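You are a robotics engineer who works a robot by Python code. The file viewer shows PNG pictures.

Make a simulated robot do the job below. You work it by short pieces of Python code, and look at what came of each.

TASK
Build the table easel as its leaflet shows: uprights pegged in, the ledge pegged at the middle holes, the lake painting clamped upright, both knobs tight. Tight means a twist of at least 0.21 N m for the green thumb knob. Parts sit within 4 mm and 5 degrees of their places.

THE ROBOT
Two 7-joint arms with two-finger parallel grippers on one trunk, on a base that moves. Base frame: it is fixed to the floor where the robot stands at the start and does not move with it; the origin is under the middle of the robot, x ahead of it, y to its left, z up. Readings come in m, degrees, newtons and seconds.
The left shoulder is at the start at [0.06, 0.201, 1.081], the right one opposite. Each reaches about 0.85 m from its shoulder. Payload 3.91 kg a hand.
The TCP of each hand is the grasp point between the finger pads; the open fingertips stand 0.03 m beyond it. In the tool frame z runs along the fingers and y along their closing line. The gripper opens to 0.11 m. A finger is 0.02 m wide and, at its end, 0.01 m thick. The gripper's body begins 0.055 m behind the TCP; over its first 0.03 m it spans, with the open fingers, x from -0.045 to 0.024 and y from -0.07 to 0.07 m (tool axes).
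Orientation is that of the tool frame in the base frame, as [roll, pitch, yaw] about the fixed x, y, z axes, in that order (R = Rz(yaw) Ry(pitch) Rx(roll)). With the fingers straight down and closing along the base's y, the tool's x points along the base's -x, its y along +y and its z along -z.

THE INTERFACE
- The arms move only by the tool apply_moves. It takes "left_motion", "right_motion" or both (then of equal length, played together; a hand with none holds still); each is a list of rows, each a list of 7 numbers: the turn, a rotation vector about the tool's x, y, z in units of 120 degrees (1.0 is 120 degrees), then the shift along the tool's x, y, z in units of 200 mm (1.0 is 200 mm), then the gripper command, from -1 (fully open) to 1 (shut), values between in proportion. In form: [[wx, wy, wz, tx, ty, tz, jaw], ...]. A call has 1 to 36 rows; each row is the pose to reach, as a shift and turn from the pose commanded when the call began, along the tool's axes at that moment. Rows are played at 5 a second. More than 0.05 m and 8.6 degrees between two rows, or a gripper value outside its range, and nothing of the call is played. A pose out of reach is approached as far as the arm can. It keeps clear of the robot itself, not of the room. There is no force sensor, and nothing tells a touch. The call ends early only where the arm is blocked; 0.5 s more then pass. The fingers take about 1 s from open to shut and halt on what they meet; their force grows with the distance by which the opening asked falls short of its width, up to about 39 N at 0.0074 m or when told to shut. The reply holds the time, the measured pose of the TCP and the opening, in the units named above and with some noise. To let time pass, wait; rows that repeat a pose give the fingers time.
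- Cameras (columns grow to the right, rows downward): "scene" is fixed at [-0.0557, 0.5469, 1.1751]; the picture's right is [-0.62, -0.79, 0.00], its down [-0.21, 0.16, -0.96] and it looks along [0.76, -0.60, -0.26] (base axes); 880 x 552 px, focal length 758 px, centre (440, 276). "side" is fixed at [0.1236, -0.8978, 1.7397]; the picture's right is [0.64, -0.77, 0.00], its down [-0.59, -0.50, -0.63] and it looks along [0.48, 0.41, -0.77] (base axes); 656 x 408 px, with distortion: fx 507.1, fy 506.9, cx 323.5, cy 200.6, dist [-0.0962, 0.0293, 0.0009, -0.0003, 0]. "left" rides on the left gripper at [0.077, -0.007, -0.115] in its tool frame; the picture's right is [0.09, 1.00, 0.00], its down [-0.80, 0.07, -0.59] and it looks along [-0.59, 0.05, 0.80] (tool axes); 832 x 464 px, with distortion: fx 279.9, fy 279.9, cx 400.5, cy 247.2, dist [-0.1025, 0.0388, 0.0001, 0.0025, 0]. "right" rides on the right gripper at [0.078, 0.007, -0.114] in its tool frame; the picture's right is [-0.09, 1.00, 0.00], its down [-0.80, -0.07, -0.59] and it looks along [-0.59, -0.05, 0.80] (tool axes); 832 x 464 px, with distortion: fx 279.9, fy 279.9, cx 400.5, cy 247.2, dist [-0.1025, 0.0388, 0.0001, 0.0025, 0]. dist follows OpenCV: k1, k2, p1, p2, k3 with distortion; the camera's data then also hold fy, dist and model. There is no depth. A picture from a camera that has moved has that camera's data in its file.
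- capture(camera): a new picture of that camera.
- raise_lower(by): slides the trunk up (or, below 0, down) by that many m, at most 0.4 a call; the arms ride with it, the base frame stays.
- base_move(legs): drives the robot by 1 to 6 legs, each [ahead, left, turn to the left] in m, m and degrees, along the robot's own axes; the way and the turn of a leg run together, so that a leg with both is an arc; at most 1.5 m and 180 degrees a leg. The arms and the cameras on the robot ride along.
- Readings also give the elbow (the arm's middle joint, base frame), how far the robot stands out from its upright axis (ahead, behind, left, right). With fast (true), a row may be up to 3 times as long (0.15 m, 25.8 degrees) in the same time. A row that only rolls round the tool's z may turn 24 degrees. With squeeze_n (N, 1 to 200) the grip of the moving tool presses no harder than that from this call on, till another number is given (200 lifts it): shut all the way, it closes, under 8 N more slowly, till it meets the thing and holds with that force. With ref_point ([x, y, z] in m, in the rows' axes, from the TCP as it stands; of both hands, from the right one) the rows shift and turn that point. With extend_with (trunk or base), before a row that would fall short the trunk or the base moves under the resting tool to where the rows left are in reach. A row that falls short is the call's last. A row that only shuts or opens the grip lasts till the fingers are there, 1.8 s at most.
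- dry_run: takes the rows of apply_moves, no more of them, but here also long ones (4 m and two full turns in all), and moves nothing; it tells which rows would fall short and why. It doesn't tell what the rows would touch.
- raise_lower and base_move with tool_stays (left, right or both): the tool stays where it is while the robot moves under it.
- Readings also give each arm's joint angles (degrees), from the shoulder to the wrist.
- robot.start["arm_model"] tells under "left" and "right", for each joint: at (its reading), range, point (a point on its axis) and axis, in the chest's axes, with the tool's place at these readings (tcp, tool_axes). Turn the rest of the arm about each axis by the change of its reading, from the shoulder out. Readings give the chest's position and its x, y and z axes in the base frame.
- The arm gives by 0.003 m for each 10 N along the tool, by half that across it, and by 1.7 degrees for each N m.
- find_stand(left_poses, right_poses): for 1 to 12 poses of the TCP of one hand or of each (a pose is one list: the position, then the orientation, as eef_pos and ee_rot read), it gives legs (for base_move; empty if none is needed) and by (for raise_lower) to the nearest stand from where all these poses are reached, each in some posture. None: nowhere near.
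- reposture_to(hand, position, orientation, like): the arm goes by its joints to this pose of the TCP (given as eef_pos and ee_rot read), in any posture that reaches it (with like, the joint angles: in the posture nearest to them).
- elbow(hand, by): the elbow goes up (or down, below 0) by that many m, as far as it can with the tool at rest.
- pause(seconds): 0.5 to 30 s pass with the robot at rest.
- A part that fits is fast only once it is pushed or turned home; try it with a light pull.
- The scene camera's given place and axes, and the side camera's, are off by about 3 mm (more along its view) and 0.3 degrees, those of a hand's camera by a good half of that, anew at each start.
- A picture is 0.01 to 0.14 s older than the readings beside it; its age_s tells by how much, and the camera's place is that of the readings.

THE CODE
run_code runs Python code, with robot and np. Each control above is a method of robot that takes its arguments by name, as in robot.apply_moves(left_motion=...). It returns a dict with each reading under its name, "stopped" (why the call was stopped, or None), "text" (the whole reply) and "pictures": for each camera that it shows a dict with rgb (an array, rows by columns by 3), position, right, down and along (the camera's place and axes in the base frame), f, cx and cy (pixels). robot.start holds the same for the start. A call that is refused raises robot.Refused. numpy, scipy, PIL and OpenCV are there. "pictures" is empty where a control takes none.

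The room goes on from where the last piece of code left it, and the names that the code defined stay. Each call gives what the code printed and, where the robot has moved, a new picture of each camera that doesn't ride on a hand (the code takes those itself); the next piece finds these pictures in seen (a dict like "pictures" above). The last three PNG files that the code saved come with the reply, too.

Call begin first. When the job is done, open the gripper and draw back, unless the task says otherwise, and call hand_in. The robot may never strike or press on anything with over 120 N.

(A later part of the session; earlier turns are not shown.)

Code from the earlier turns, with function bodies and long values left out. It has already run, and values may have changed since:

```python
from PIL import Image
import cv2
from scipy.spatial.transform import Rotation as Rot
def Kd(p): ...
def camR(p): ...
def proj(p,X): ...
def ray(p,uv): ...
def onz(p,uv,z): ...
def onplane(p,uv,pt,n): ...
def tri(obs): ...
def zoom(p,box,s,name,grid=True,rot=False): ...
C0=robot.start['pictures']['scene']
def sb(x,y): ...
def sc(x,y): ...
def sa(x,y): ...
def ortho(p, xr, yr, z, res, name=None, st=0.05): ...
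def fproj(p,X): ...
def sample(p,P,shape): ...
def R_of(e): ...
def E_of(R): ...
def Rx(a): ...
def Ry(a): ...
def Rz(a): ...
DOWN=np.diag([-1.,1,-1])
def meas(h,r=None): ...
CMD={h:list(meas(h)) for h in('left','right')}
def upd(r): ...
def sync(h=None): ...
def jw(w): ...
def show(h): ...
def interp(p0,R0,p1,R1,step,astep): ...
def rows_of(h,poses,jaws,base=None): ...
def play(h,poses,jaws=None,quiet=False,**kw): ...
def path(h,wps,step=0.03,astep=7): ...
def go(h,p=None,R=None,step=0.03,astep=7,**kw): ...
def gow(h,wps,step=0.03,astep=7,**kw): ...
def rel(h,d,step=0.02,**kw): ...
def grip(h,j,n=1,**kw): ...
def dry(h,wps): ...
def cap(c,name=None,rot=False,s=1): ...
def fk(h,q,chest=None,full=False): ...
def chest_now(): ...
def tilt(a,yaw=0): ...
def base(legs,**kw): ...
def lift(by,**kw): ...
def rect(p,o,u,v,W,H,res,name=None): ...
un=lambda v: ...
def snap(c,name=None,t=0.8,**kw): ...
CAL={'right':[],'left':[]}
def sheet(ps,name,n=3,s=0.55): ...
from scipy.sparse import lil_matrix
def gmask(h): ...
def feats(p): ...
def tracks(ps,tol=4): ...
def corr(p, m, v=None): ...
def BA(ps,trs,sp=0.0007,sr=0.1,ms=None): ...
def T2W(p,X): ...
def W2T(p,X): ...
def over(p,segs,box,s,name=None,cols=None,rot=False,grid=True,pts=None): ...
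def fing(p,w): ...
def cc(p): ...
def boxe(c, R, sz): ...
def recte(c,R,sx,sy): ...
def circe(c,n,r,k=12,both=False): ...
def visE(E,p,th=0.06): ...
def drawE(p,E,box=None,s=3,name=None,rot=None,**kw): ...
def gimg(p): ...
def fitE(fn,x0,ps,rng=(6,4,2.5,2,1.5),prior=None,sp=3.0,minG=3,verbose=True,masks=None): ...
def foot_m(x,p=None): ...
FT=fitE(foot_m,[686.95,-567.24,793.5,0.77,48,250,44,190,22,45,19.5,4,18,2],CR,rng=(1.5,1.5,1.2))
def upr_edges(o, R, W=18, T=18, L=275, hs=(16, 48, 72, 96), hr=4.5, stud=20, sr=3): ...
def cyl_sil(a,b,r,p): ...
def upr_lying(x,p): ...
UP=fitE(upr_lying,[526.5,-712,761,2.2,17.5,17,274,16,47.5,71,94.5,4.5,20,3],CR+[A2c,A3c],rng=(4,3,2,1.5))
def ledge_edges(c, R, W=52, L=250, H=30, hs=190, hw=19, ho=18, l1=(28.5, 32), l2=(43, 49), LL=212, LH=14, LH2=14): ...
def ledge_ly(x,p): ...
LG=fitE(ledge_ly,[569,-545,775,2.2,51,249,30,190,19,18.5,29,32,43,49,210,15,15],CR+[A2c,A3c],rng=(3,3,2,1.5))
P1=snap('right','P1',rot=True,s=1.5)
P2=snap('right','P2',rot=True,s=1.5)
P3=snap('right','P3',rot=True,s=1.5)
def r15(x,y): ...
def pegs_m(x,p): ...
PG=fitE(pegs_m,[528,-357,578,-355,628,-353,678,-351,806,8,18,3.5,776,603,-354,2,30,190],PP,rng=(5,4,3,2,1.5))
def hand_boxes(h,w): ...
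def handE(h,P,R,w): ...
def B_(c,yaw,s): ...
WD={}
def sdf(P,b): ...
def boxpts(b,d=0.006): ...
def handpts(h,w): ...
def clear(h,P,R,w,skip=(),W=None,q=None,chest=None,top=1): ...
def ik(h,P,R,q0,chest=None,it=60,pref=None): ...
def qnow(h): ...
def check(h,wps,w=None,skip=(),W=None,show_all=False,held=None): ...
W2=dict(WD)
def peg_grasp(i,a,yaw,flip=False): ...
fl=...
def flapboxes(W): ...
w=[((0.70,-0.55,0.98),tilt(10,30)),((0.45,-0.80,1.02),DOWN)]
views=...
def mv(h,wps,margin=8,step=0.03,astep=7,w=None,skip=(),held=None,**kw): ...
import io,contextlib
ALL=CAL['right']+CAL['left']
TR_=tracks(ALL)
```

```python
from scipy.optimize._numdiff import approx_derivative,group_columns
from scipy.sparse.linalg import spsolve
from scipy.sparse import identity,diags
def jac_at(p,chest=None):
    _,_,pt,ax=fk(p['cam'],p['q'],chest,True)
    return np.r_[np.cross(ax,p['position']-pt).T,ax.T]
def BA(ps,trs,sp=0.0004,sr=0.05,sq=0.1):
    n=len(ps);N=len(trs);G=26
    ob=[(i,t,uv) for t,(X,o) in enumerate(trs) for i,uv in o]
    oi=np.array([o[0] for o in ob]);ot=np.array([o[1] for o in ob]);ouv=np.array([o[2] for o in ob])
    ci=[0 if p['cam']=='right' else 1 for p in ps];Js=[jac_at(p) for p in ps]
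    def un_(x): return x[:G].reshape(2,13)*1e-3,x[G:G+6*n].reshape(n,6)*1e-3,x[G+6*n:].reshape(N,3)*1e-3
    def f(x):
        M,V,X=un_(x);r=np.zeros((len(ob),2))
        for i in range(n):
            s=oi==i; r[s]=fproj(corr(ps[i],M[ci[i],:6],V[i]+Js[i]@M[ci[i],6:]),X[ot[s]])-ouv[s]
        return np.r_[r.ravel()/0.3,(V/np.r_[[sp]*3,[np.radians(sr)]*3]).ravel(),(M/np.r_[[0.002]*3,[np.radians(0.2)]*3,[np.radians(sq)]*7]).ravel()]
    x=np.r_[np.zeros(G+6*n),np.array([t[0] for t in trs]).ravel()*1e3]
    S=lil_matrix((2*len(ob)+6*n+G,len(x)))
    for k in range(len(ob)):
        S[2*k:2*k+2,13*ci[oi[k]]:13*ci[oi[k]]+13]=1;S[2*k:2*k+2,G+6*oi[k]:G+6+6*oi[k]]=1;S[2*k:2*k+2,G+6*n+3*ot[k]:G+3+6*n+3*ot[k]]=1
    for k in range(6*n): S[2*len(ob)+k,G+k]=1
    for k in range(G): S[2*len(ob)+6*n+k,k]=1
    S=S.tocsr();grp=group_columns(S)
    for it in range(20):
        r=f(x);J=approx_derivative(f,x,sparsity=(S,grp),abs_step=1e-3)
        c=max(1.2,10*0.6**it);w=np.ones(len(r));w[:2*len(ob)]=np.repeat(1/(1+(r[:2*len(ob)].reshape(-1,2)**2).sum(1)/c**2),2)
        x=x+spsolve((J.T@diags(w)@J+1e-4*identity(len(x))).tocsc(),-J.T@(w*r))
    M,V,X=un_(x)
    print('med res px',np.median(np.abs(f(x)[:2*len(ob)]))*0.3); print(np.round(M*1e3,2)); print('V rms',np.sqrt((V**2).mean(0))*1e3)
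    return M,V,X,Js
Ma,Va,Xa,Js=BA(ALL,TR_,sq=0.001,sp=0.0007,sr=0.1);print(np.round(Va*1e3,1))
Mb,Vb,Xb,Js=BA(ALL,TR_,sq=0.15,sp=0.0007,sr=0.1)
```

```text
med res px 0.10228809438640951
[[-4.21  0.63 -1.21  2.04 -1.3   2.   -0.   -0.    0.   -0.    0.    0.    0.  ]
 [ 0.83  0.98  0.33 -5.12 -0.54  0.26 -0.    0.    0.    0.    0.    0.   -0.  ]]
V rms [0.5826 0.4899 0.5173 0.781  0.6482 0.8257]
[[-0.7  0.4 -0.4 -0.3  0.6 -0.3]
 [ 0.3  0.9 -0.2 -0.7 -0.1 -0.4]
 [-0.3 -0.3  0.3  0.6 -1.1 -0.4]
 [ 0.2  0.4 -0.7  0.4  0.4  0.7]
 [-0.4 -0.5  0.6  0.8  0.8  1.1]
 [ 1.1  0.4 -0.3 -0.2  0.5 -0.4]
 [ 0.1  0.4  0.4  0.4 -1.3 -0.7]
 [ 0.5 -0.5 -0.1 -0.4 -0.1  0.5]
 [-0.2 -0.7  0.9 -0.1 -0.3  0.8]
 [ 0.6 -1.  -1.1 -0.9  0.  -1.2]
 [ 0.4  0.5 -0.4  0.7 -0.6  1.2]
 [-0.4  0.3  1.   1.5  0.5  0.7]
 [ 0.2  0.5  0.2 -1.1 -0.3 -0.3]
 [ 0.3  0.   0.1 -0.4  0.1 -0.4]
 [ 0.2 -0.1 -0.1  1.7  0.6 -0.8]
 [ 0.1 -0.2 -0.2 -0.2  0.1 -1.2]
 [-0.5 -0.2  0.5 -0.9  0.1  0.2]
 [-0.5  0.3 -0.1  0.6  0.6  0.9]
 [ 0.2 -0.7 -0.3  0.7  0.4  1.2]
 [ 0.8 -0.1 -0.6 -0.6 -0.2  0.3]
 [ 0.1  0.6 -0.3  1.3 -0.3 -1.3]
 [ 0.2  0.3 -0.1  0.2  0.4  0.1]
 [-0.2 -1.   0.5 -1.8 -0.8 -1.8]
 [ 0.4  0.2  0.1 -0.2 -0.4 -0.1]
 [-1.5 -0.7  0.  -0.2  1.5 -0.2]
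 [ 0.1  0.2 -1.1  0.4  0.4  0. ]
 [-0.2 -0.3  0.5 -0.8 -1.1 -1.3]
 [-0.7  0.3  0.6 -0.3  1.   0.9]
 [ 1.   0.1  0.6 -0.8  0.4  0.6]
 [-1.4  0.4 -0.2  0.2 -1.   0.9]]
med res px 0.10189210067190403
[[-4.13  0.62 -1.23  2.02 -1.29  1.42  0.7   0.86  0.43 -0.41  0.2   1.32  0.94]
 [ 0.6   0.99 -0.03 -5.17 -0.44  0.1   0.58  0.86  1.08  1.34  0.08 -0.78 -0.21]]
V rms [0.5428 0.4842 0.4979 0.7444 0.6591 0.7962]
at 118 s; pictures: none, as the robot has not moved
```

```python
MC={'right':Ma[0,:6].copy(),'left':Ma[1,:6].copy()}
CR=[corr(p,MC[p['cam']],v) for p,v in zip(ALL,Va)]
FT=fitE(foot_m,FT,CR,rng=(2.5,1.5,1.2))
UP=fitE(upr_lying,UP,CR,rng=(2.5,1.5,1.2))
LG=fitE(ledge_ly,LG,CR,rng=(2.5,1.5,1.2))
PG=fitE(pegs_m,PG,CR,rng=(2.5,1.5,1.2))
def settle(t=0.6): return upd(robot.pause(seconds=t))
def fine(h,P,R,n=3,tol=0.0004,atol=0.12,verbose=True):
    P=np.array(P,float)
    for i in range(n+1):
        settle(); p,r=meas(h); e=P-p; rv=Rot.from_matrix(R@r.T).as_rotvec()
        if verbose: print(' fine',np.round(e*1000,2),np.round(np.degrees(rv),2))
        if (np.abs(e).max()<tol and np.degrees(np.abs(rv).max())<atol) or i==n: break
        play(h,[(CMD[h][0]+e*0.9,Rot.from_rotvec(rv*0.9).as_matrix()@CMD[h][1])],quiet=True)
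    return e
lc=np.array(LG[:3])*1e-3+Rz(LG[3])@[(LG[4]/2-LG[9])*1e-3,0,0];print(lc)
Rg=tilt(0,90+LG[3]);Pg=np.r_[lc[:2],0.788]
mv('left',[((0.60,-0.55,0.90),tilt(0,40)),(Pg+[0,0,0.05],Rg)])
grip('left',jw(0.060))
fine('left',Pg+[0,0,0.05],Rg)
p=snap('left');drawE(cc(p),ledge_ly(LG,p)+upr_lying(UP,cc(p)),(200,0,600,300),3,'a.png',rot=True);
```

```text
fit [ 686.98 -567.69  792.5     0.7    48.26  250.79   43.98  190.62   23.12   44.87   16.63    3.91   18.45    2.72] n 13949 med 0.18 sd [0.02 0.02 0.04 0.01 0.03 0.07 0.08 0.06 0.06 0.05 0.16 0.1  0.06 0.07]
fit [ 525.75 -714.28  758.02    2.06   17.92   17.37  277.69   16.5    48.51   72.57   96.53    4.21   20.11    2.97] n 3569 med 0.23 sd [ 0.03  0.14  0.08  0.01  0.04  0.2   0.21  0.18  0.17  0.17  0.17  0.04 10.    0.1 ]
fit [ 567.82 -544.93  774.7     2.12   51.14  250.57   34.1   190.3    18.42   16.97   27.8    30.87   40.45   49.28  208.26   19.72   17.52] n 11708 med 0.27 sd [0.05 0.03 0.05 0.01 0.04 0.08 0.17 0.1  0.07 0.05 0.03 0.03 0.03 0.03 0.15 0.08 0.11]
fit [ 527.44 -359.39  577.49 -357.34  627.59 -355.71  677.84 -354.07  804.64    8.09   16.27    3.4   775.59  602.45 -357.37    1.98   32.17  189.94] n 4323 med 0.23 sd [0.07 0.12 0.06 0.13 0.07 0.13 0.08 0.14 0.1  0.03 0.1  0.05 0.06 0.04 0.06 0.03 0.07 0.09]
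[ 0.5764 -0.5446  0.7747]
check left [(25.6, 'foot'), (33.0, 'lips'), (43.1, 'ledge'), (91.8, 'plate')] ikerr 0.0002 q [-38.  68. -11.  80.  -9.  44. 132.]
left pos [ 0.578  -0.5447  0.8385] rot [180.0, 0.1, -87.7] w 0.11 q [-38.6, 67.7, -11.8, 79.8, -8.5, 44.4, 131.6] | err mm [ 1.6 -0.1  0.5] deg [0.1  0.   0.18]
left pos [ 0.5761 -0.5433  0.8391] rot [180.0, 0.2, -87.9] w 0.0593 q [-38.7, 67.8, -11.8, 79.9, -8.6, 44.2, 131.4] | err mm [-0.3  1.3  1.1] deg [ 0.2   0.01 -0.02]
 fine [ 0.22 -1.31 -1.1 ] [-0.2  -0.01  0.02]
 fine [-0.68  1.49 -0.3 ] [0.5  0.02 0.02]
 fine [-0.38  0.29  0.6 ] [-0.3  -0.11  0.02]
 fine [-0.28  0.19 -0.2 ] [-0.11  0.3  -0.08]
at 127 s; pictures: scene, side, a.png
```

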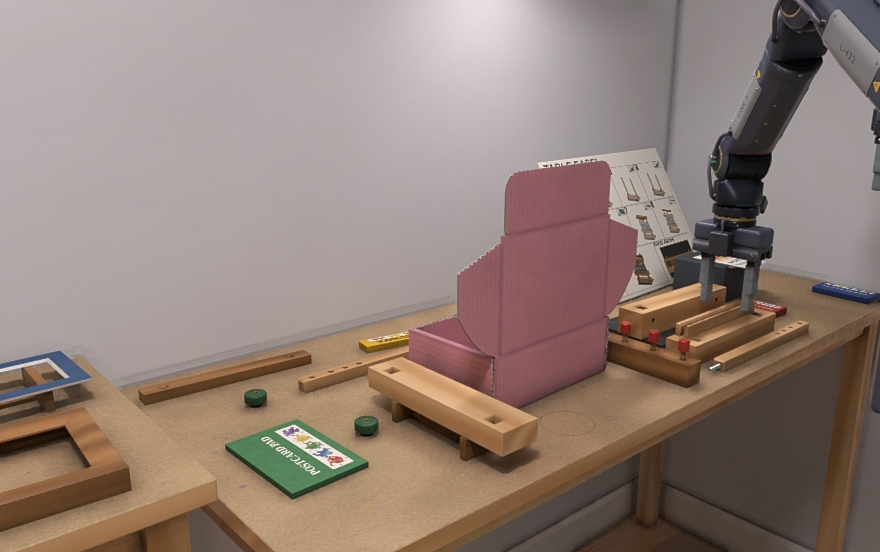

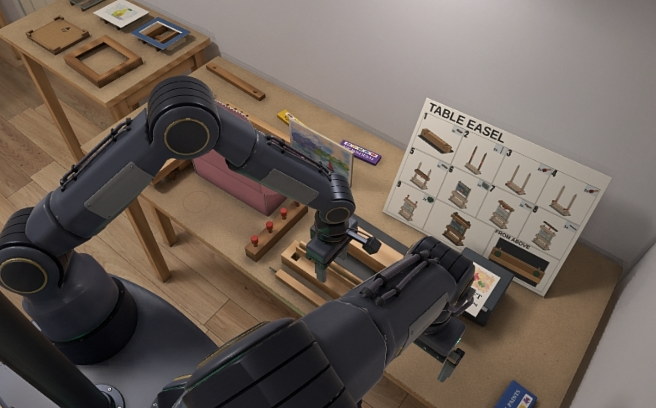

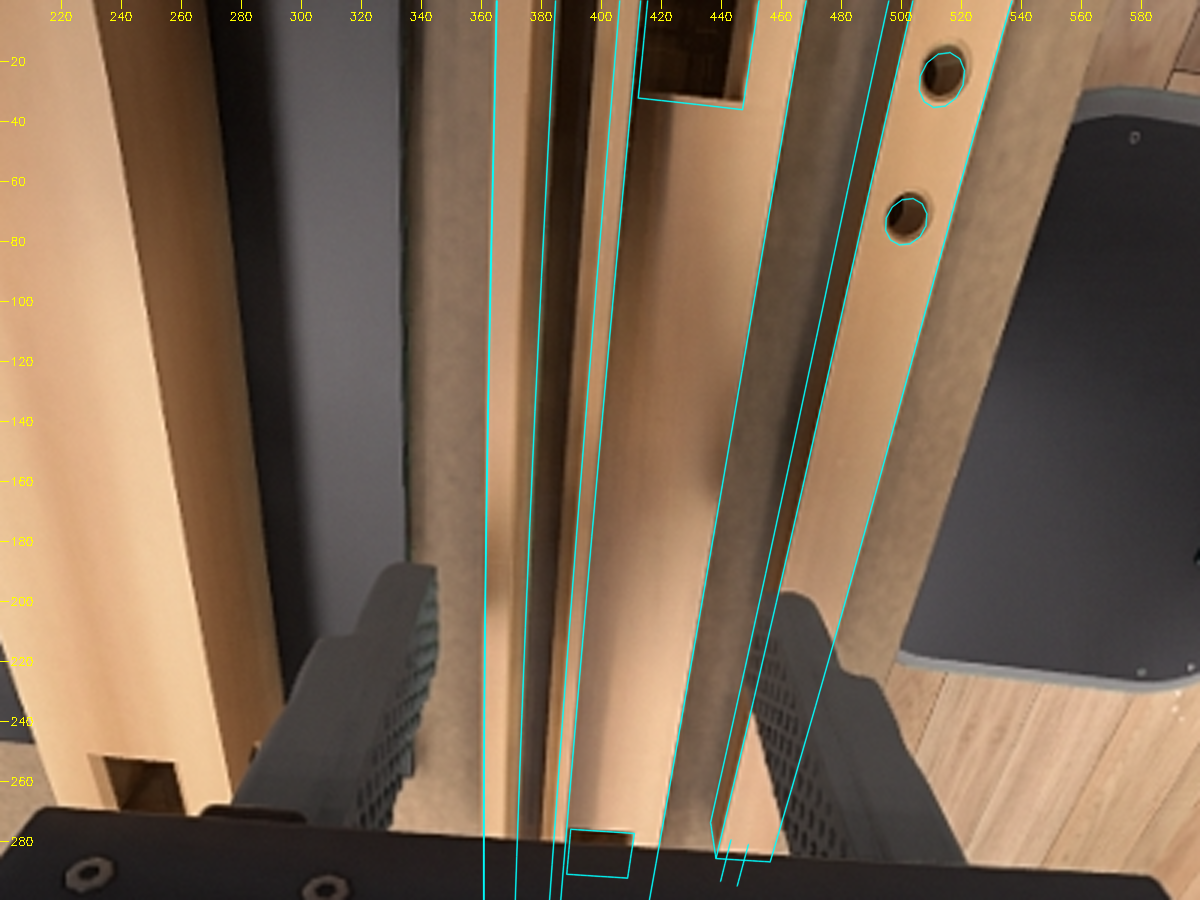

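```python
check('left',[(CMD['left'][0]-[0,0,0.05],None)])
rel('left',(0,0,-0.05),0.012)
grip('left',1,squeeze_n=35);settle();show('left')
GR=meas('left')
rel('left',(0,0,0.03),0.008)
p=snap('left','a',rot=True,s=1.5)
```

```text
check left [(2.8, 'ledge'), (3.8, 'lips'), (6.3, 'upr1')] ikerr 0.0002 q [-37.  74. -12.  78.  -9.  39. 131.]
left pos [ 0.5768 -0.5428  0.7875] rot [-179.8, 0.1, -87.8] w 0.0593 q [-37.4, 73.9, -12.3, 78.8, -8.2, 38.8, 131.2] | err mm [1.2 1.4 0.2] deg [ 0.1  -0.11  0.03]
left pos [ 0.5771 -0.5427  0.7878] rot [-179.8, 0.1, -87.8] w 0.0506 q [-37.4, 73.9, -12.3, 78.7, -8.2, 38.9, 131.2] | err mm [1.5 1.5 0.5] deg [ 0.1  -0.11  0.03]
left pos [ 0.577  -0.5429  0.7878] rot [-179.8, 0.1, -87.8] w 0.0506 q [-37.3, 73.9, -12.3, 78.7, -8.2, 38.9, 131.2] | err mm [1.4 1.3 0.5] deg [ 0.1  -0.11  0.03]
left pos [ 0.5766 -0.5431  0.8177] rot [-179.9, 0.2, -87.8] w 0.0506 q [-38.5, 70.1, -12.5, 79.9, -7.9, 41.7, 130.9] | err mm [1.  1.1 0.4] deg [ 0.2  -0.    0.03]
at 132 s; pictures: scene, side, a.png
```

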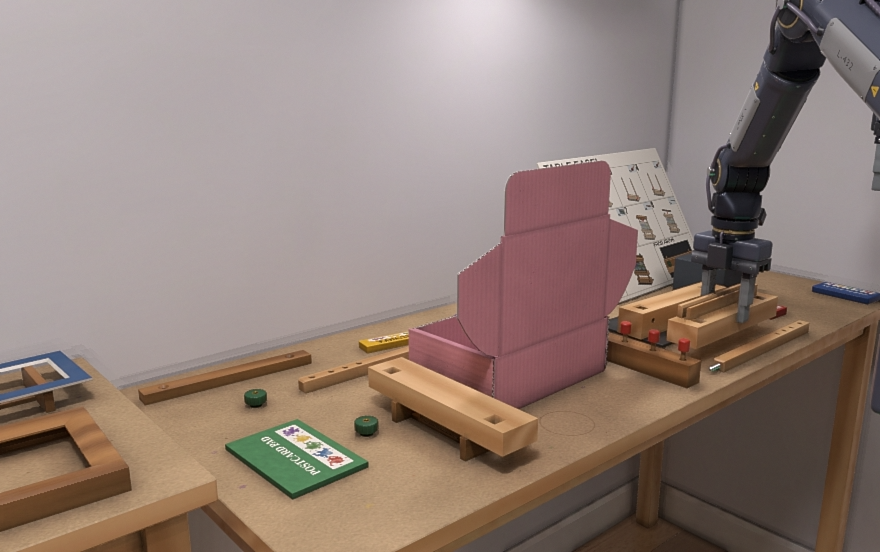

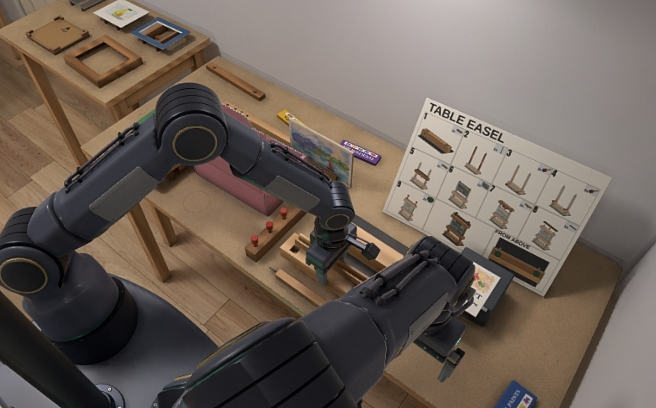

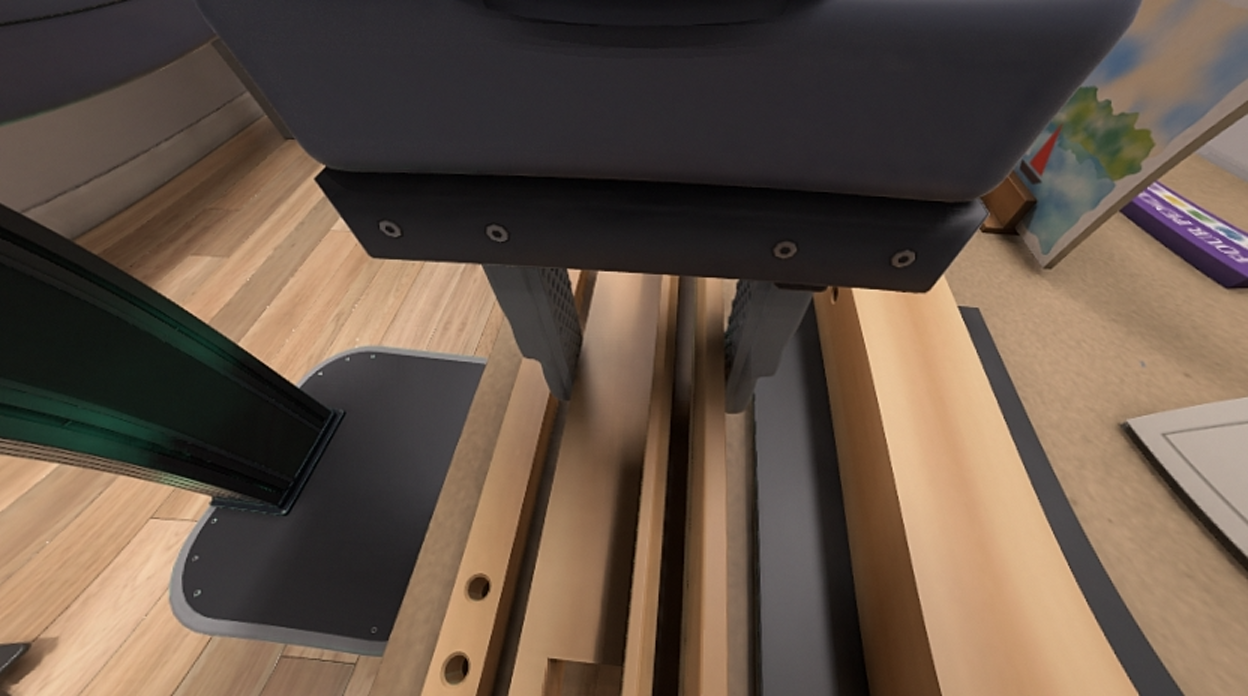

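```python
heldL=(np.vstack([boxpts(WD['ledge'],0.01),boxpts(WD['lips'],0.01)])-GR[0])@GR[1]
for k in('ledge','lips'): WD.pop(k)
mv('left',[((0.56,-0.545,0.90),None),(None,tilt(0,0)),(None,tilt(0,-87.9)),((0.51,-0.50,0.90),None),((0.51,-0.175,0.90),None),((0.51,-0.175,0.80),None)],held=heldL,step=0.025,astep=6)
p=snap('left','a',rot=True,s=1.5)
```

```text
check left [(11.9, 'held/table'), (26.1, 'held/clamp'), (26.5, 'lid'), (26.8, 'flap1')] ikerr 0.0002 q [ 29.  45.  14. 111. -61.  33. -53.]
left pos [ 0.5112 -0.1738  0.8012] rot [179.9, 0.1, 92.4] w 0.0506 q [29.2, 44.7, 14.6, 111.0, -61.0, 33.7, -53.1] | err mm [1.2 1.2 1.2] deg [-0.1 -0.1  0.3]
at 145 s; pictures: scene, side, a.png
```

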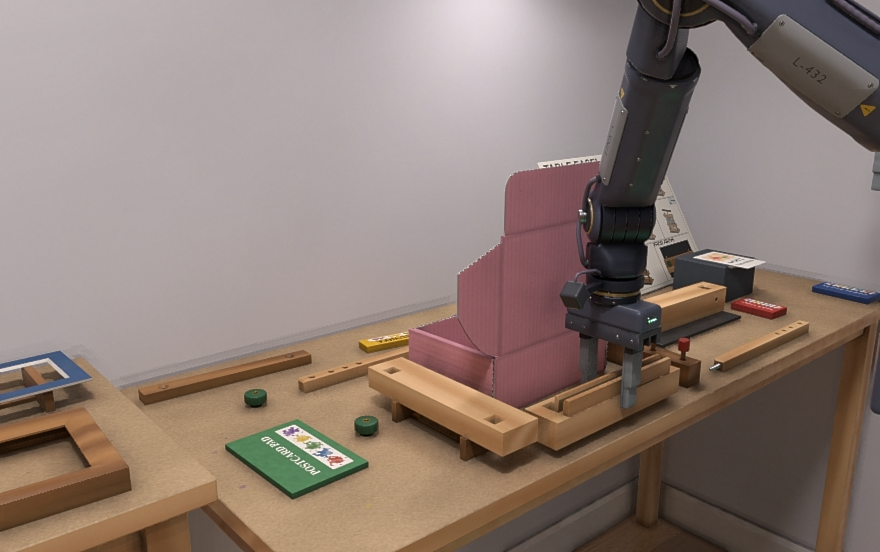

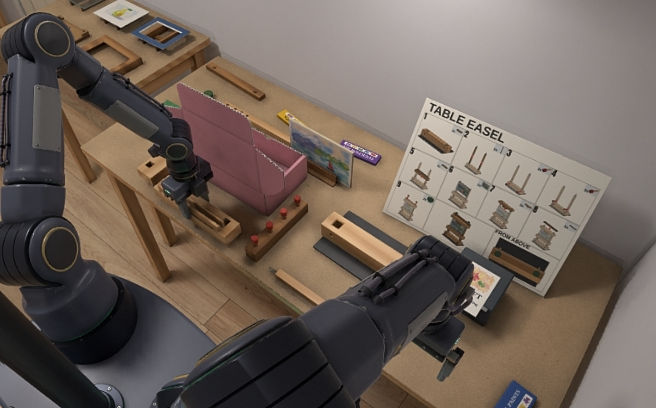

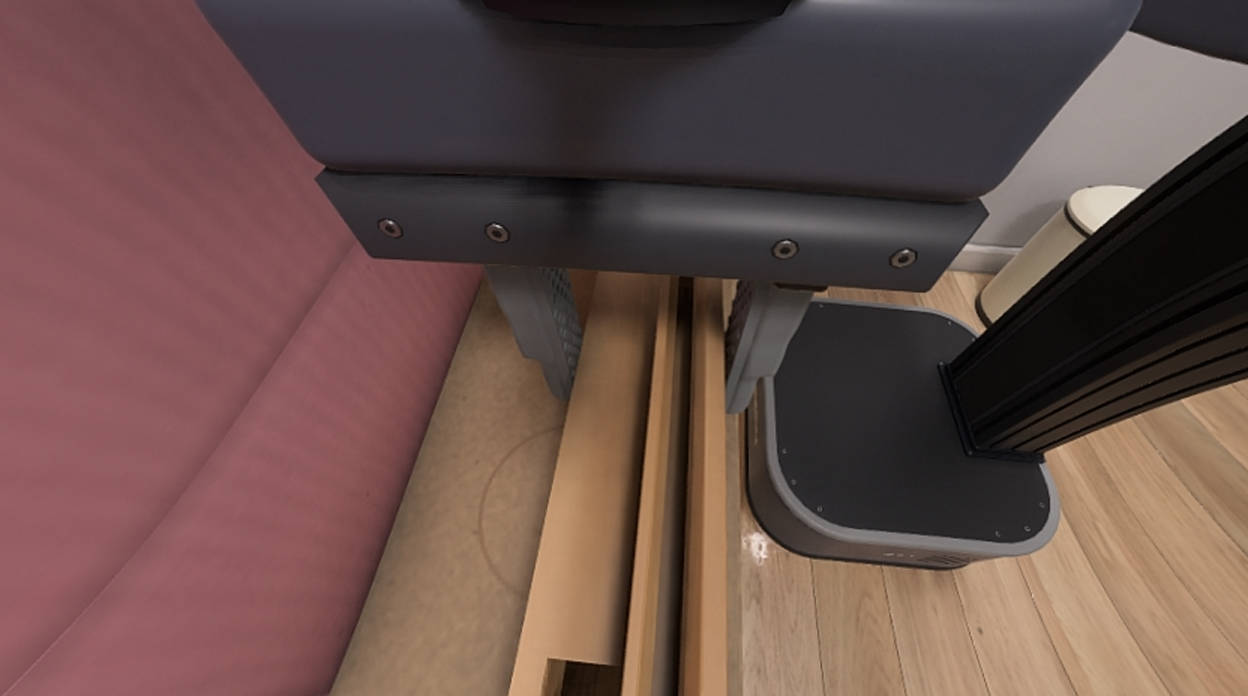

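```python
rel('left',(0.003,0,-0.014),0.004);settle();show('left')
PK=meas('left')
grip('left',jw(0.07));settle()
rel('left',(0,0,0.07),0.015)
WD['ledge']=B_((PK[0][0],PK[0][1],0.759),2.2,(0.051,0.25,0.034))
WD['lips']=B_((PK[0][0]-0.013,PK[0][1],0.785),2.2,(0.023,0.21,0.018))
p=snap('left','a',rot=True,s=1.5)
# plan upright grasp
def upr_pose(x):
    d=Rz(x[3])@[0,1,0];return np.array([x[0],x[1],x[2]-9])*1e-3,np.c_[[0,0,1],np.cross(d,[0,0,1]),d]
def upr_grasp(x,a=50,hgt=0.11):
    o,Ru=upr_pose(x);R=tilt(a-90,90+x[3])
    low=o+Ru[:,2]*hgt+[0,0,-0.009+0.002]
    return low-R@[-0.01,0,0.03],R
Pg,Rg=upr_grasp(UP);o,Ru=upr_pose(UP)
IH=(Rg.T@(o-Pg),Rg.T@Ru);print(Pg,IH)
def sock(s,F=None):
    F=FT if F is None else F;R=Rz(F[3]);return np.array(F[:3])*1e-3+R[:,1]*s*0.095,np.c_[-R[:,0],-R[:,1],R[:,2]]
def tool_for(o,Ru,IH):
    R=Ru@IH[1].T;return o-R@IH[0],R
for h in('right','left'):
  for s in(-1,1):
    so,sR=sock(s);P,R=tool_for(so-[0,0,0.034],sR,IH)
    q,e=ik(h,Pg,Rg,qnow(h));c1=clear(h,Pg,Rg,0.035,q=q,top=3)
    q2,e2=ik(h,P,R,q);print(h,s,np.round(q),round(e,4),c1,P,E_of(R),np.round(q2),round(e2,4),clear(h,P,R,0.035,q=q2,top=2),fk(h,q2,None,True)[2][3])
```

```text
left pos [ 0.5137 -0.1752  0.7878] rot [-179.8, 0.1, 91.9] w 0.0506 q [28.8, 47.0, 13.5, 109.7, -62.3, 32.6, -52.6] | err mm [ 0.7 -0.2  1.8] deg [-0.11  0.2  -0.2 ]
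left pos [ 0.5136 -0.1748  0.7878] rot [-179.8, 0.1, 91.9] w 0.0506 q [28.9, 47.0, 13.5, 109.7, -62.3, 32.6, -52.7] | err mm [0.6 0.2 1.8] deg [-0.11  0.2  -0.2 ]
left pos [ 0.5148 -0.1753  0.7862] rot [-179.7, 0.1, 91.9] w 0.0695 q [28.8, 47.4, 13.4, 109.4, -62.3, 32.6, -52.7] | err mm [ 1.8 -0.3  0.2] deg [-0.11  0.3  -0.2 ]
left pos [ 0.5136 -0.1749  0.8567] rot [-179.8, 0.1, 91.9] w 0.0695 q [30.5, 36.9, 20.0, 111.7, -52.7, 40.6, -60.1] | err mm [0.6 0.1 0.7] deg [-0.11  0.2  -0.2 ]
[ 0.5214 -0.5927  0.7714] (array([ 0.0788, -0.    ,  0.0953]), array([[ 0.6428, -0.    , -0.766 ],
       [ 0.    , -1.    ,  0.    ],
       [-0.766 , -0.    , -0.6428]]))
right -1 [ -5.  77.  20.  95. -81.  81.  -6.] 0.0001 [(0.0, 'table'), (7.3, 'upr1'), (60.8, 'plate')] [ 0.6657 -0.663   0.8801] [ 180.       50.     -179.3043] [  36.   57.   40.  115. -148.   48.  108.] 0.0001 [(58.5, 'gift'), (59.7, 'foot')] [ 0.396  -0.8869  1.1999]
right 1 [ -5.  77.  20.  95. -81.  81.  -6.] 0.0001 [(0.0, 'table'), (7.3, 'upr1'), (60.8, 'plate')] [ 0.6634 -0.473   0.8801] [ 180.       50.     -179.3043] [  -0.   66.   31.  104. -133.   60.  118.] 0.0 [(39.8, 'flap4'), (46.4, 'flap3')] [ 0.4741 -0.7137  1.2099]
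left -1 [  -5.   76.   19.   97. -163.   -4.  -96.] 0.0001 [(0.0, 'table'), (7.3, 'upr1'), (60.8, 'plate')] [ 0.6657 -0.663   0.8801] [ 180.       50.     -179.3043] [ -76.   96.  -58.   70. -163.  -19. -125.] 0.0001 [(58.5, 'gift'), (59.7, 'foot')] [ 0.2445 -0.5865  1.1582]
left 1 [  -5.   76.   19.   97. -163.   -4.  -96.] 0.0001 [(0.0, 'table'), (7.3, 'upr1'), (60.8, 'plate')] [ 0.6634 -0.473   0.8801] [ 180.       50.     -179.3043] [ -63.   77.  -48.  102. -163.   13. -150.] 0.0001 [(39.8, 'flap4'), (46.4, 'flap3')] [ 0.3145 -0.5139  1.2548]
at 151 s; pictures: scene, side, a.png
```

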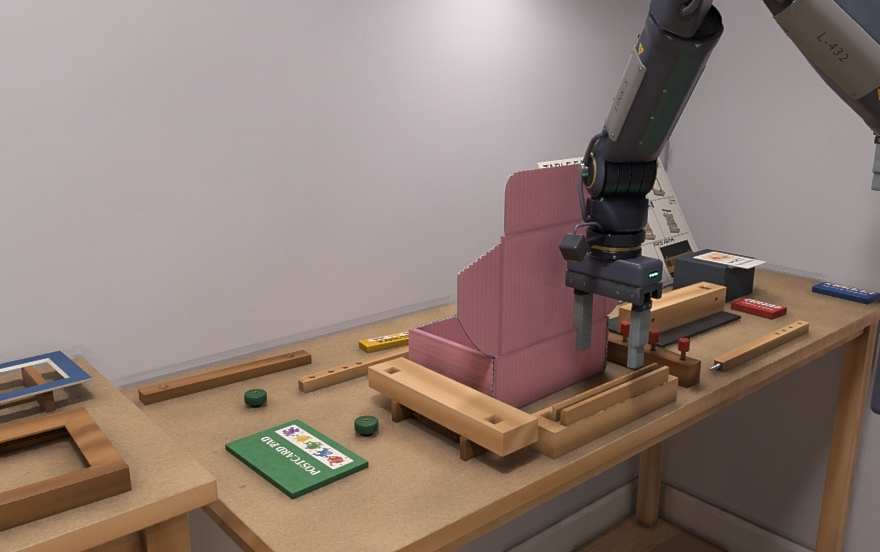

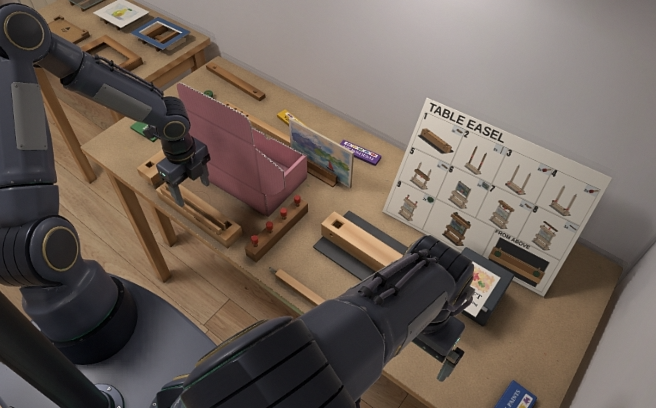

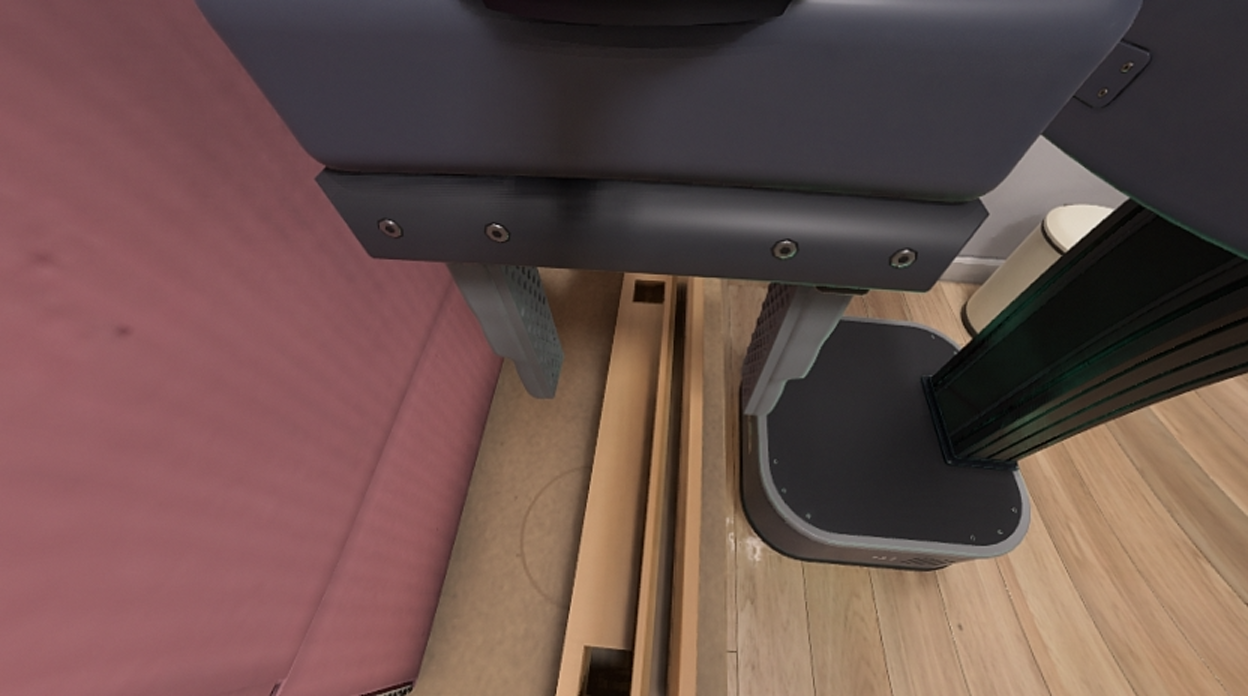

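```python
mv('left',[((0.47,-0.175,0.95),None),((0.42,-0.15,1.02),tilt(0,-45))])
Pg=Pg+[0,0,0.0012]
mv('right',[((0.48,-0.68,0.95),tilt(-10,45)),(Pg+[0,0,0.05],Rg)])
grip('right',jw(0.034))
fine('right',Pg+[0,0,0.05],Rg,n=1)
p=cc(snap('right'));x=fitE(upr_lying,UP,[p],prior=[3,3,0.5,1]+[0.01]*10)
drawE(p,upr_lying(x,p),(200,0,600,300),3,'a.png',rot=True);
```

```text
check left [(29.6, 'lid'), (29.9, 'flap4'), (32.8, 'flap5')] ikerr 0.0 q [ 38.   0.  25. 121. -24.  56. -45.]
left pos [ 0.42   -0.1501  1.0196] rot [180.0, 0.2, 134.9] w 0.0695 q [36.6, 0.0, 23.4, 121.4, -23.5, 56.1, -45.9] | err mm [ 0.  -0.1 -0.4] deg [-0.14 -0.14 -0.1 ]
check right [(51.2, 'table'), (55.9, 'upr1'), (59.7, 'plate'), (103.0, 'foot')] ikerr 0.0 q [ -9.  69.  20.  99. -74.  81.  -9.]
right pos [ 0.5204 -0.5923  0.8223] rot [180.0, -40.1, -88.0] w 0.1103 q [-8.6, 68.7, 20.0, 99.5, -74.5, 81.4, -8.4] | err mm [-1.   0.4 -0.3] deg [-0.1  -0.   -0.06]
right pos [ 0.5193 -0.5943  0.8231] rot [179.9, -40.1, -87.9] w 0.0336 q [-8.7, 68.7, 20.0, 99.6, -74.4, 81.5, -8.5] | err mm [-2.1 -1.6  0.5] deg [-0.1   0.07 -0.02]
 fine [ 2.08  1.57 -0.47] [ 0.1  -0.07  0.02]
 fine [-0.32  0.17  0.83] [ 0.1  -0.07  0.02]
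fit [ 524.84 -713.77  757.9     2.01   17.92   17.37  277.69   16.5    48.51   72.57   96.53    4.21   20.11    2.97] n 135 med 0.17 sd [0.16 0.27 0.43 0.12 0.01 0.01 0.01 0.01 0.01 0.01 0.01 0.01 0.01 0.01]
at 160 s; pictures: scene, side, a.png
```

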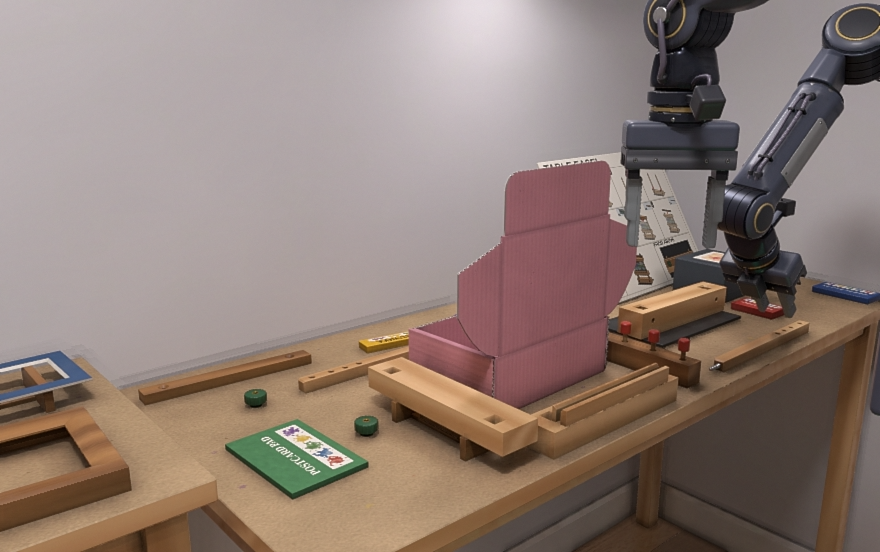

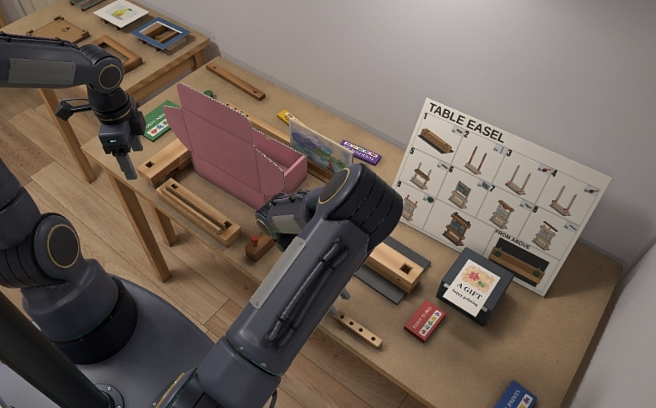

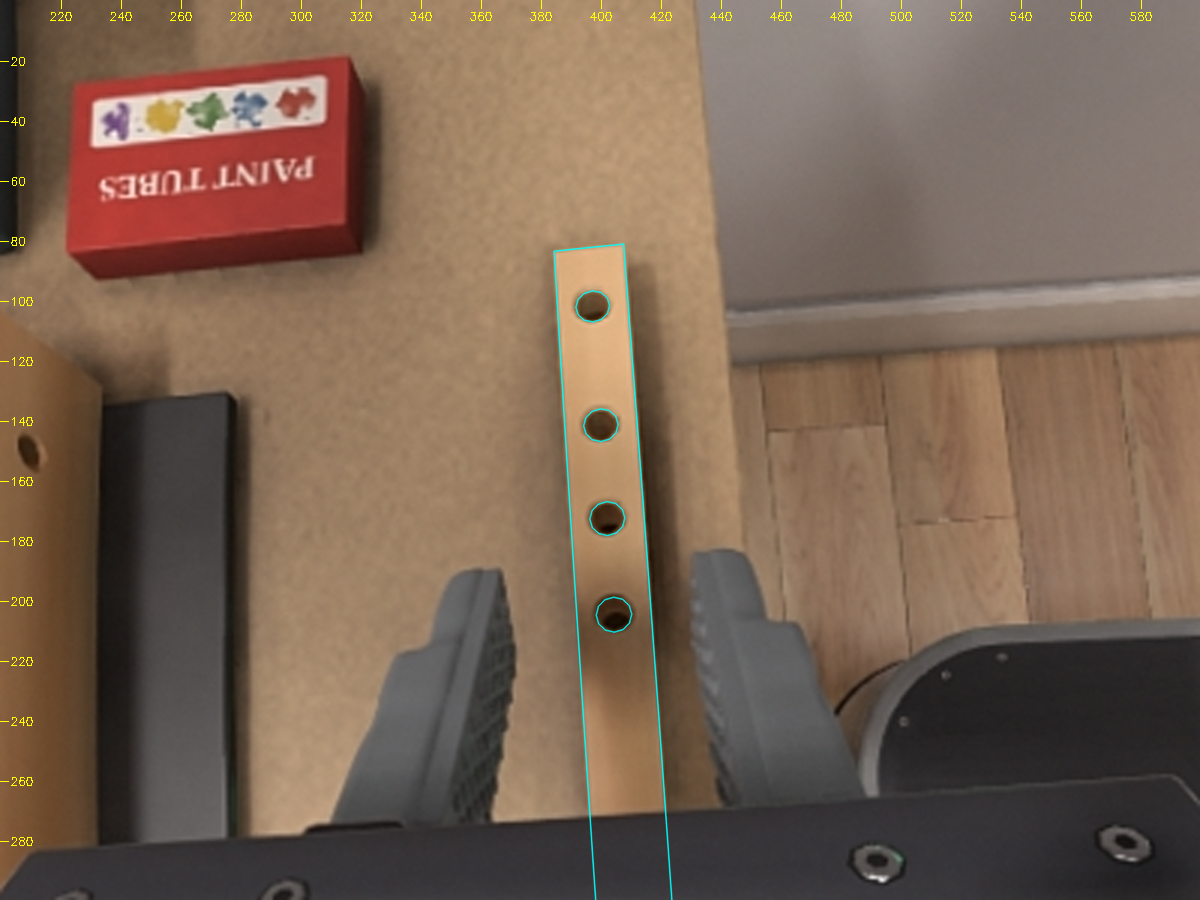

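```python
rel('right',(-0.0007,0,-0.044),0.011);settle();show('right')
dz=Pg[2]-meas('right')[0][2]
rel('right',(0,0,dz),0.003);settle();show('right')
pa=cc(snap('right'))
grip('right',1,squeeze_n=200);settle();show('right')
pb=cc(snap('right'))
o,Ru=upr_pose(fitE(upr_lying,UP,[pb],prior=[3,3,0.3,1]+[0.01]*10))
P,R=pb['tcp'];IH0=(R.T@(o-P),R.T@Ru);print(IH0)
rel('right',(0,0,0.04),0.008)
pc=cc(snap('right'))
def pert(IH,x): return IH[0]+np.array(x[:3])*1e-3,Rot.from_rotvec(np.radians(x[3:6])).as_matrix()@IH[1]
def upr_hand(IH,h=None):
    def fn(x,p):
        P,R=p['tcp'] if h is None else p[h];o,Ru=pert(IH,x)
        return upr_edges(P+R@o,R@Ru,18,18,276,(16.2,48.2,72.2,96.2),4.2)
    return fn
for p in (pb,pc): x=fitE(upr_hand(IH0),np.zeros(6),[p],prior=[3,3,3,1,2,1])
a=drawE(pb,upr_hand(IH0)(np.zeros(6),pb),(330,0,480,280),4,rot=True);b=drawE(pc,upr_hand(IH0)(np.zeros(6),pc),(330,0,480,280),4,rot=True)
Image.fromarray(np.hstack([a,b])).save('a.png')
```

```text
right pos [ 0.5219 -0.5933  0.7773] rot [179.9, -40.1, -87.9] w 0.0336 q [-8.0, 74.9, 17.9, 96.3, -77.7, 79.0, -6.5] | err mm [-0.7 -2.  -0.9] deg [-0.2   0.14 -0.04]
right pos [ 0.522  -0.5935  0.7778] rot [179.9, -40.1, -87.9] w 0.0336 q [-8.0, 74.9, 17.9, 96.3, -77.6, 79.0, -6.6] | err mm [-0.6 -2.2 -0.4] deg [-0.2   0.14 -0.04]
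right pos [ 0.5225 -0.5924  0.7735] rot [179.9, -40.1, -88.0] w 0.0336 q [-8.0, 75.6, 17.6, 95.7, -77.9, 78.7, -6.5] | err mm [-0.1 -1.1  0.5] deg [-0.2   0.14 -0.14]
right pos [ 0.5226 -0.5923  0.7735] rot [179.9, -40.1, -87.9] w 0.0336 q [-8.0, 75.6, 17.6, 95.7, -77.9, 78.7, -6.5] | err mm [ 0.  -1.   0.5] deg [-0.2   0.14 -0.04]
right pos [ 0.5221 -0.5925  0.7735] rot [-179.9, -39.9, -88.1] w 0.0172 q [-7.9, 75.4, 17.6, 96.1, -78.1, 78.3, -6.2] | err mm [-0.5 -1.2  0.5] deg [ 0.01 -0.01 -0.11]
right pos [ 0.5221 -0.5925  0.7735] rot [-179.9, -39.9, -88.1] w 0.0172 q [-7.9, 75.4, 17.6, 96.1, -78.1, 78.3, -6.2] | err mm [-0.5 -1.2  0.5] deg [ 0.01 -0.01 -0.11]
fit [ 526.56 -713.21  757.88    2.14   17.92   17.37  277.69   16.5    48.51   72.57   96.53    4.21   20.11    2.97] n 134 med 0.2 sd [0.13 0.21 0.26 0.09 0.01 0.01 0.01 0.01 0.01 0.01 0.01 0.01 0.01 0.01]
(array([ 0.0769, -0.0003,  0.0964]), array([[ 0.6414, -0.0032, -0.7672],
       [-0.0013, -1.    ,  0.003 ],
       [-0.7672, -0.0009, -0.6415]]))
right pos [ 0.5214 -0.5945  0.8131] rot [-179.8, -39.9, -88.1] w 0.0172 q [-7.9, 70.1, 20.1, 98.9, -75.9, 81.0, -7.9] | err mm [-1.2 -3.2  0.1] deg [ 0.01 -0.08 -0.05]
fit [-0.05 -0.02  0.61 -0.07  0.56 -0.02] n 137 med 0.19 sd [0.19 0.19 0.7  0.72 0.5  0.6 ]
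fit [-1.11 -0.4   0.85 -0.13  0.46  0.  ] n 135 med 0.16 sd [0.19 0.19 0.71 0.72 0.5  0.6 ]
at 170 s; pictures: scene, side, a.png
```

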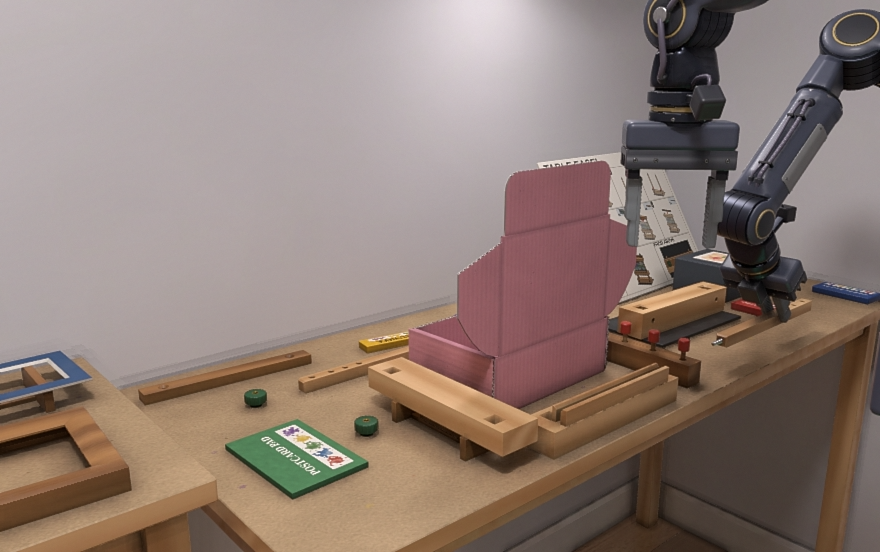

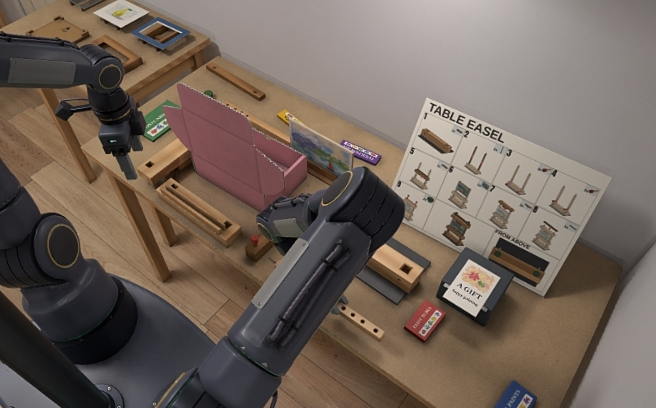

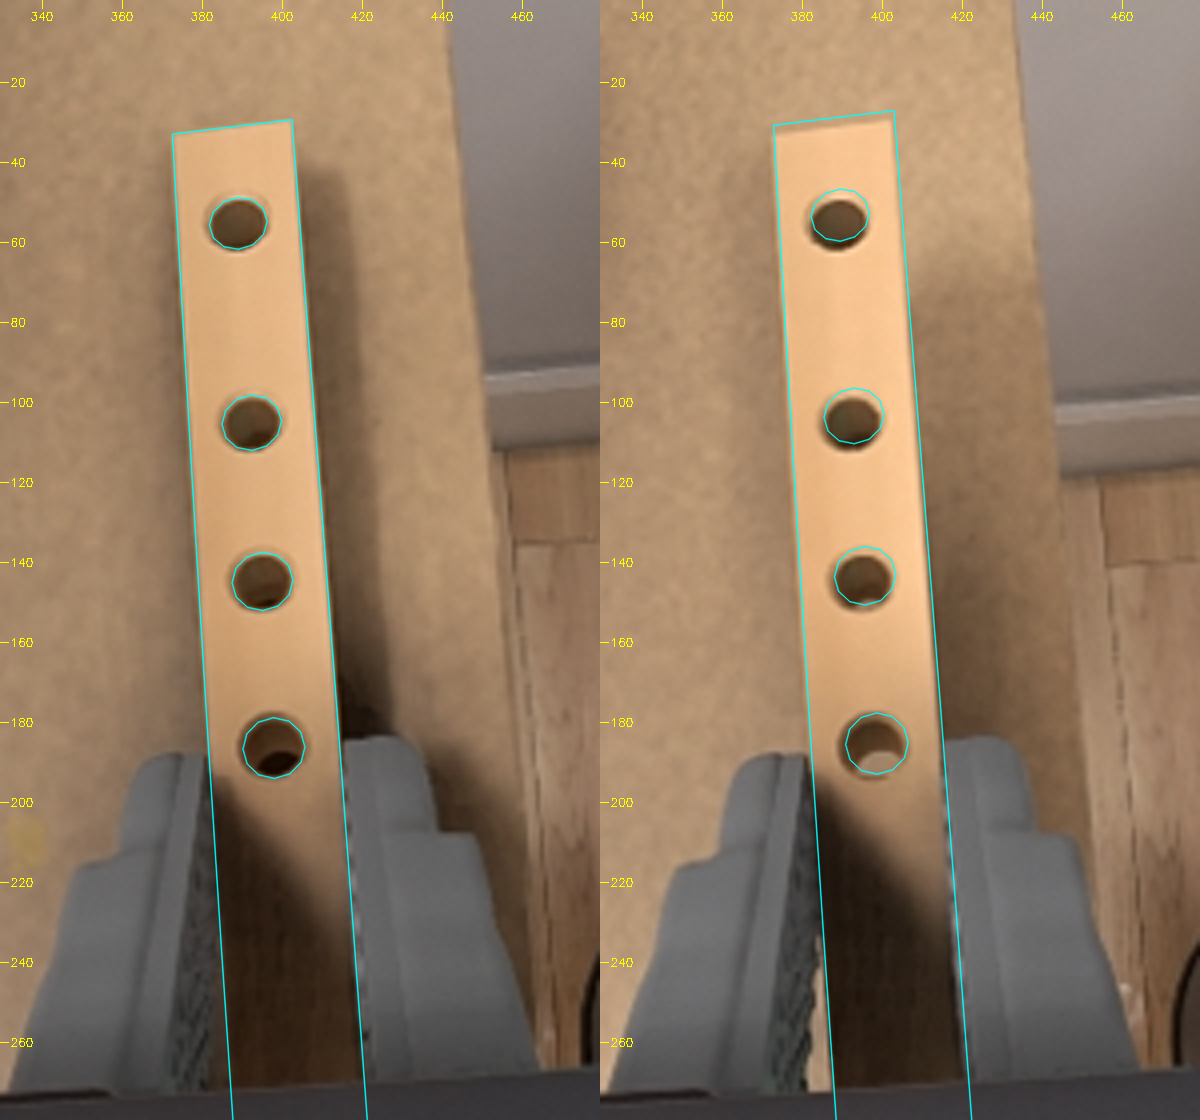

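```python
def cam_in_tool(p):
    P,R=p['tcp'];return R.T@(p['position']-P),R.T@camR(p).T
ref=cam_in_tool(ALL[0])[1]
for p in ALL[:17]+[pa,pb,pc]:
    t,Rc=cam_in_tool(p);print(np.round(t*1000,2),np.round(np.degrees(Rot.from_matrix(Rc@ref.T).as_rotvec()),2))
g=[cv2.cvtColor(i['rgb'],cv2.COLOR_RGB2GRAY).astype(np.float32)[40:200,385:402] for i in (pb,pc)]
print(g[0][:,8].round()[:30],g[1][:,8].round()[:30])
```

```text
[  76.95    7.04 -114.18] [-0.  0.  0.]
[  77.32    6.74 -114.34] [-0.02  0.03  0.02]
[  77.48    7.   -113.65] [ 0.18  0.11 -0.01]
[  77.99    6.64 -114.09] [ 0.11 -0.    0.09]
[  76.77    7.52 -112.06] [ 0.26 -0.08  0.13]
[  77.75    7.52 -114.13] [ 0.15 -0.07 -0.12]
[  77.01    6.6  -113.96] [0.18 0.08 0.07]
[  76.21    8.22 -112.38] [0.07 0.04 0.03]
[  79.03    8.   -111.7 ] [ 0.15 -0.15  0.1 ]
[  80.12    8.9  -116.09] [0.28 0.01 0.04]
[  79.04    7.37 -113.7 ] [0.11 0.07 0.18]
[  77.27    6.21 -112.51] [0.25 0.08 0.06]
[  77.35    6.09 -113.09] [0.09 0.02 0.02]
[  77.16    7.04 -113.25] [ 0.08  0.   -0.04]
[  78.39    6.3  -112.96] [0.05 0.02 0.02]
[  76.43    6.34 -112.79] [ 0.23 -0.04 -0.05]
[  77.09    5.88 -112.54] [ 0.17  0.02 -0.1 ]
[  73.3     6.83 -114.25] [0.29 0.03 0.13]
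[  72.78    7.88 -114.9 ] [ 0.46 -0.05  0.17]
[  71.86    6.89 -114.03] [ 0.3  -0.08  0.12]
[192. 191. 192. 193. 193. 192. 193. 190. 182. 186. 156.  89.  78.  82.  79.  78.  74.  72.  68.  61.  73. 150. 198. 193. 189. 188. 189. 189. 191. 188.] [206. 207. 208. 207. 208. 206. 206. 206. 203. 206. 174.  90.  78.  83.  84.  81.  80.  77.  71.  56.  62. 144. 216. 211. 206. 205. 206. 206. 207. 206.]
at 170 s; pictures: none, as the robot has not moved
```

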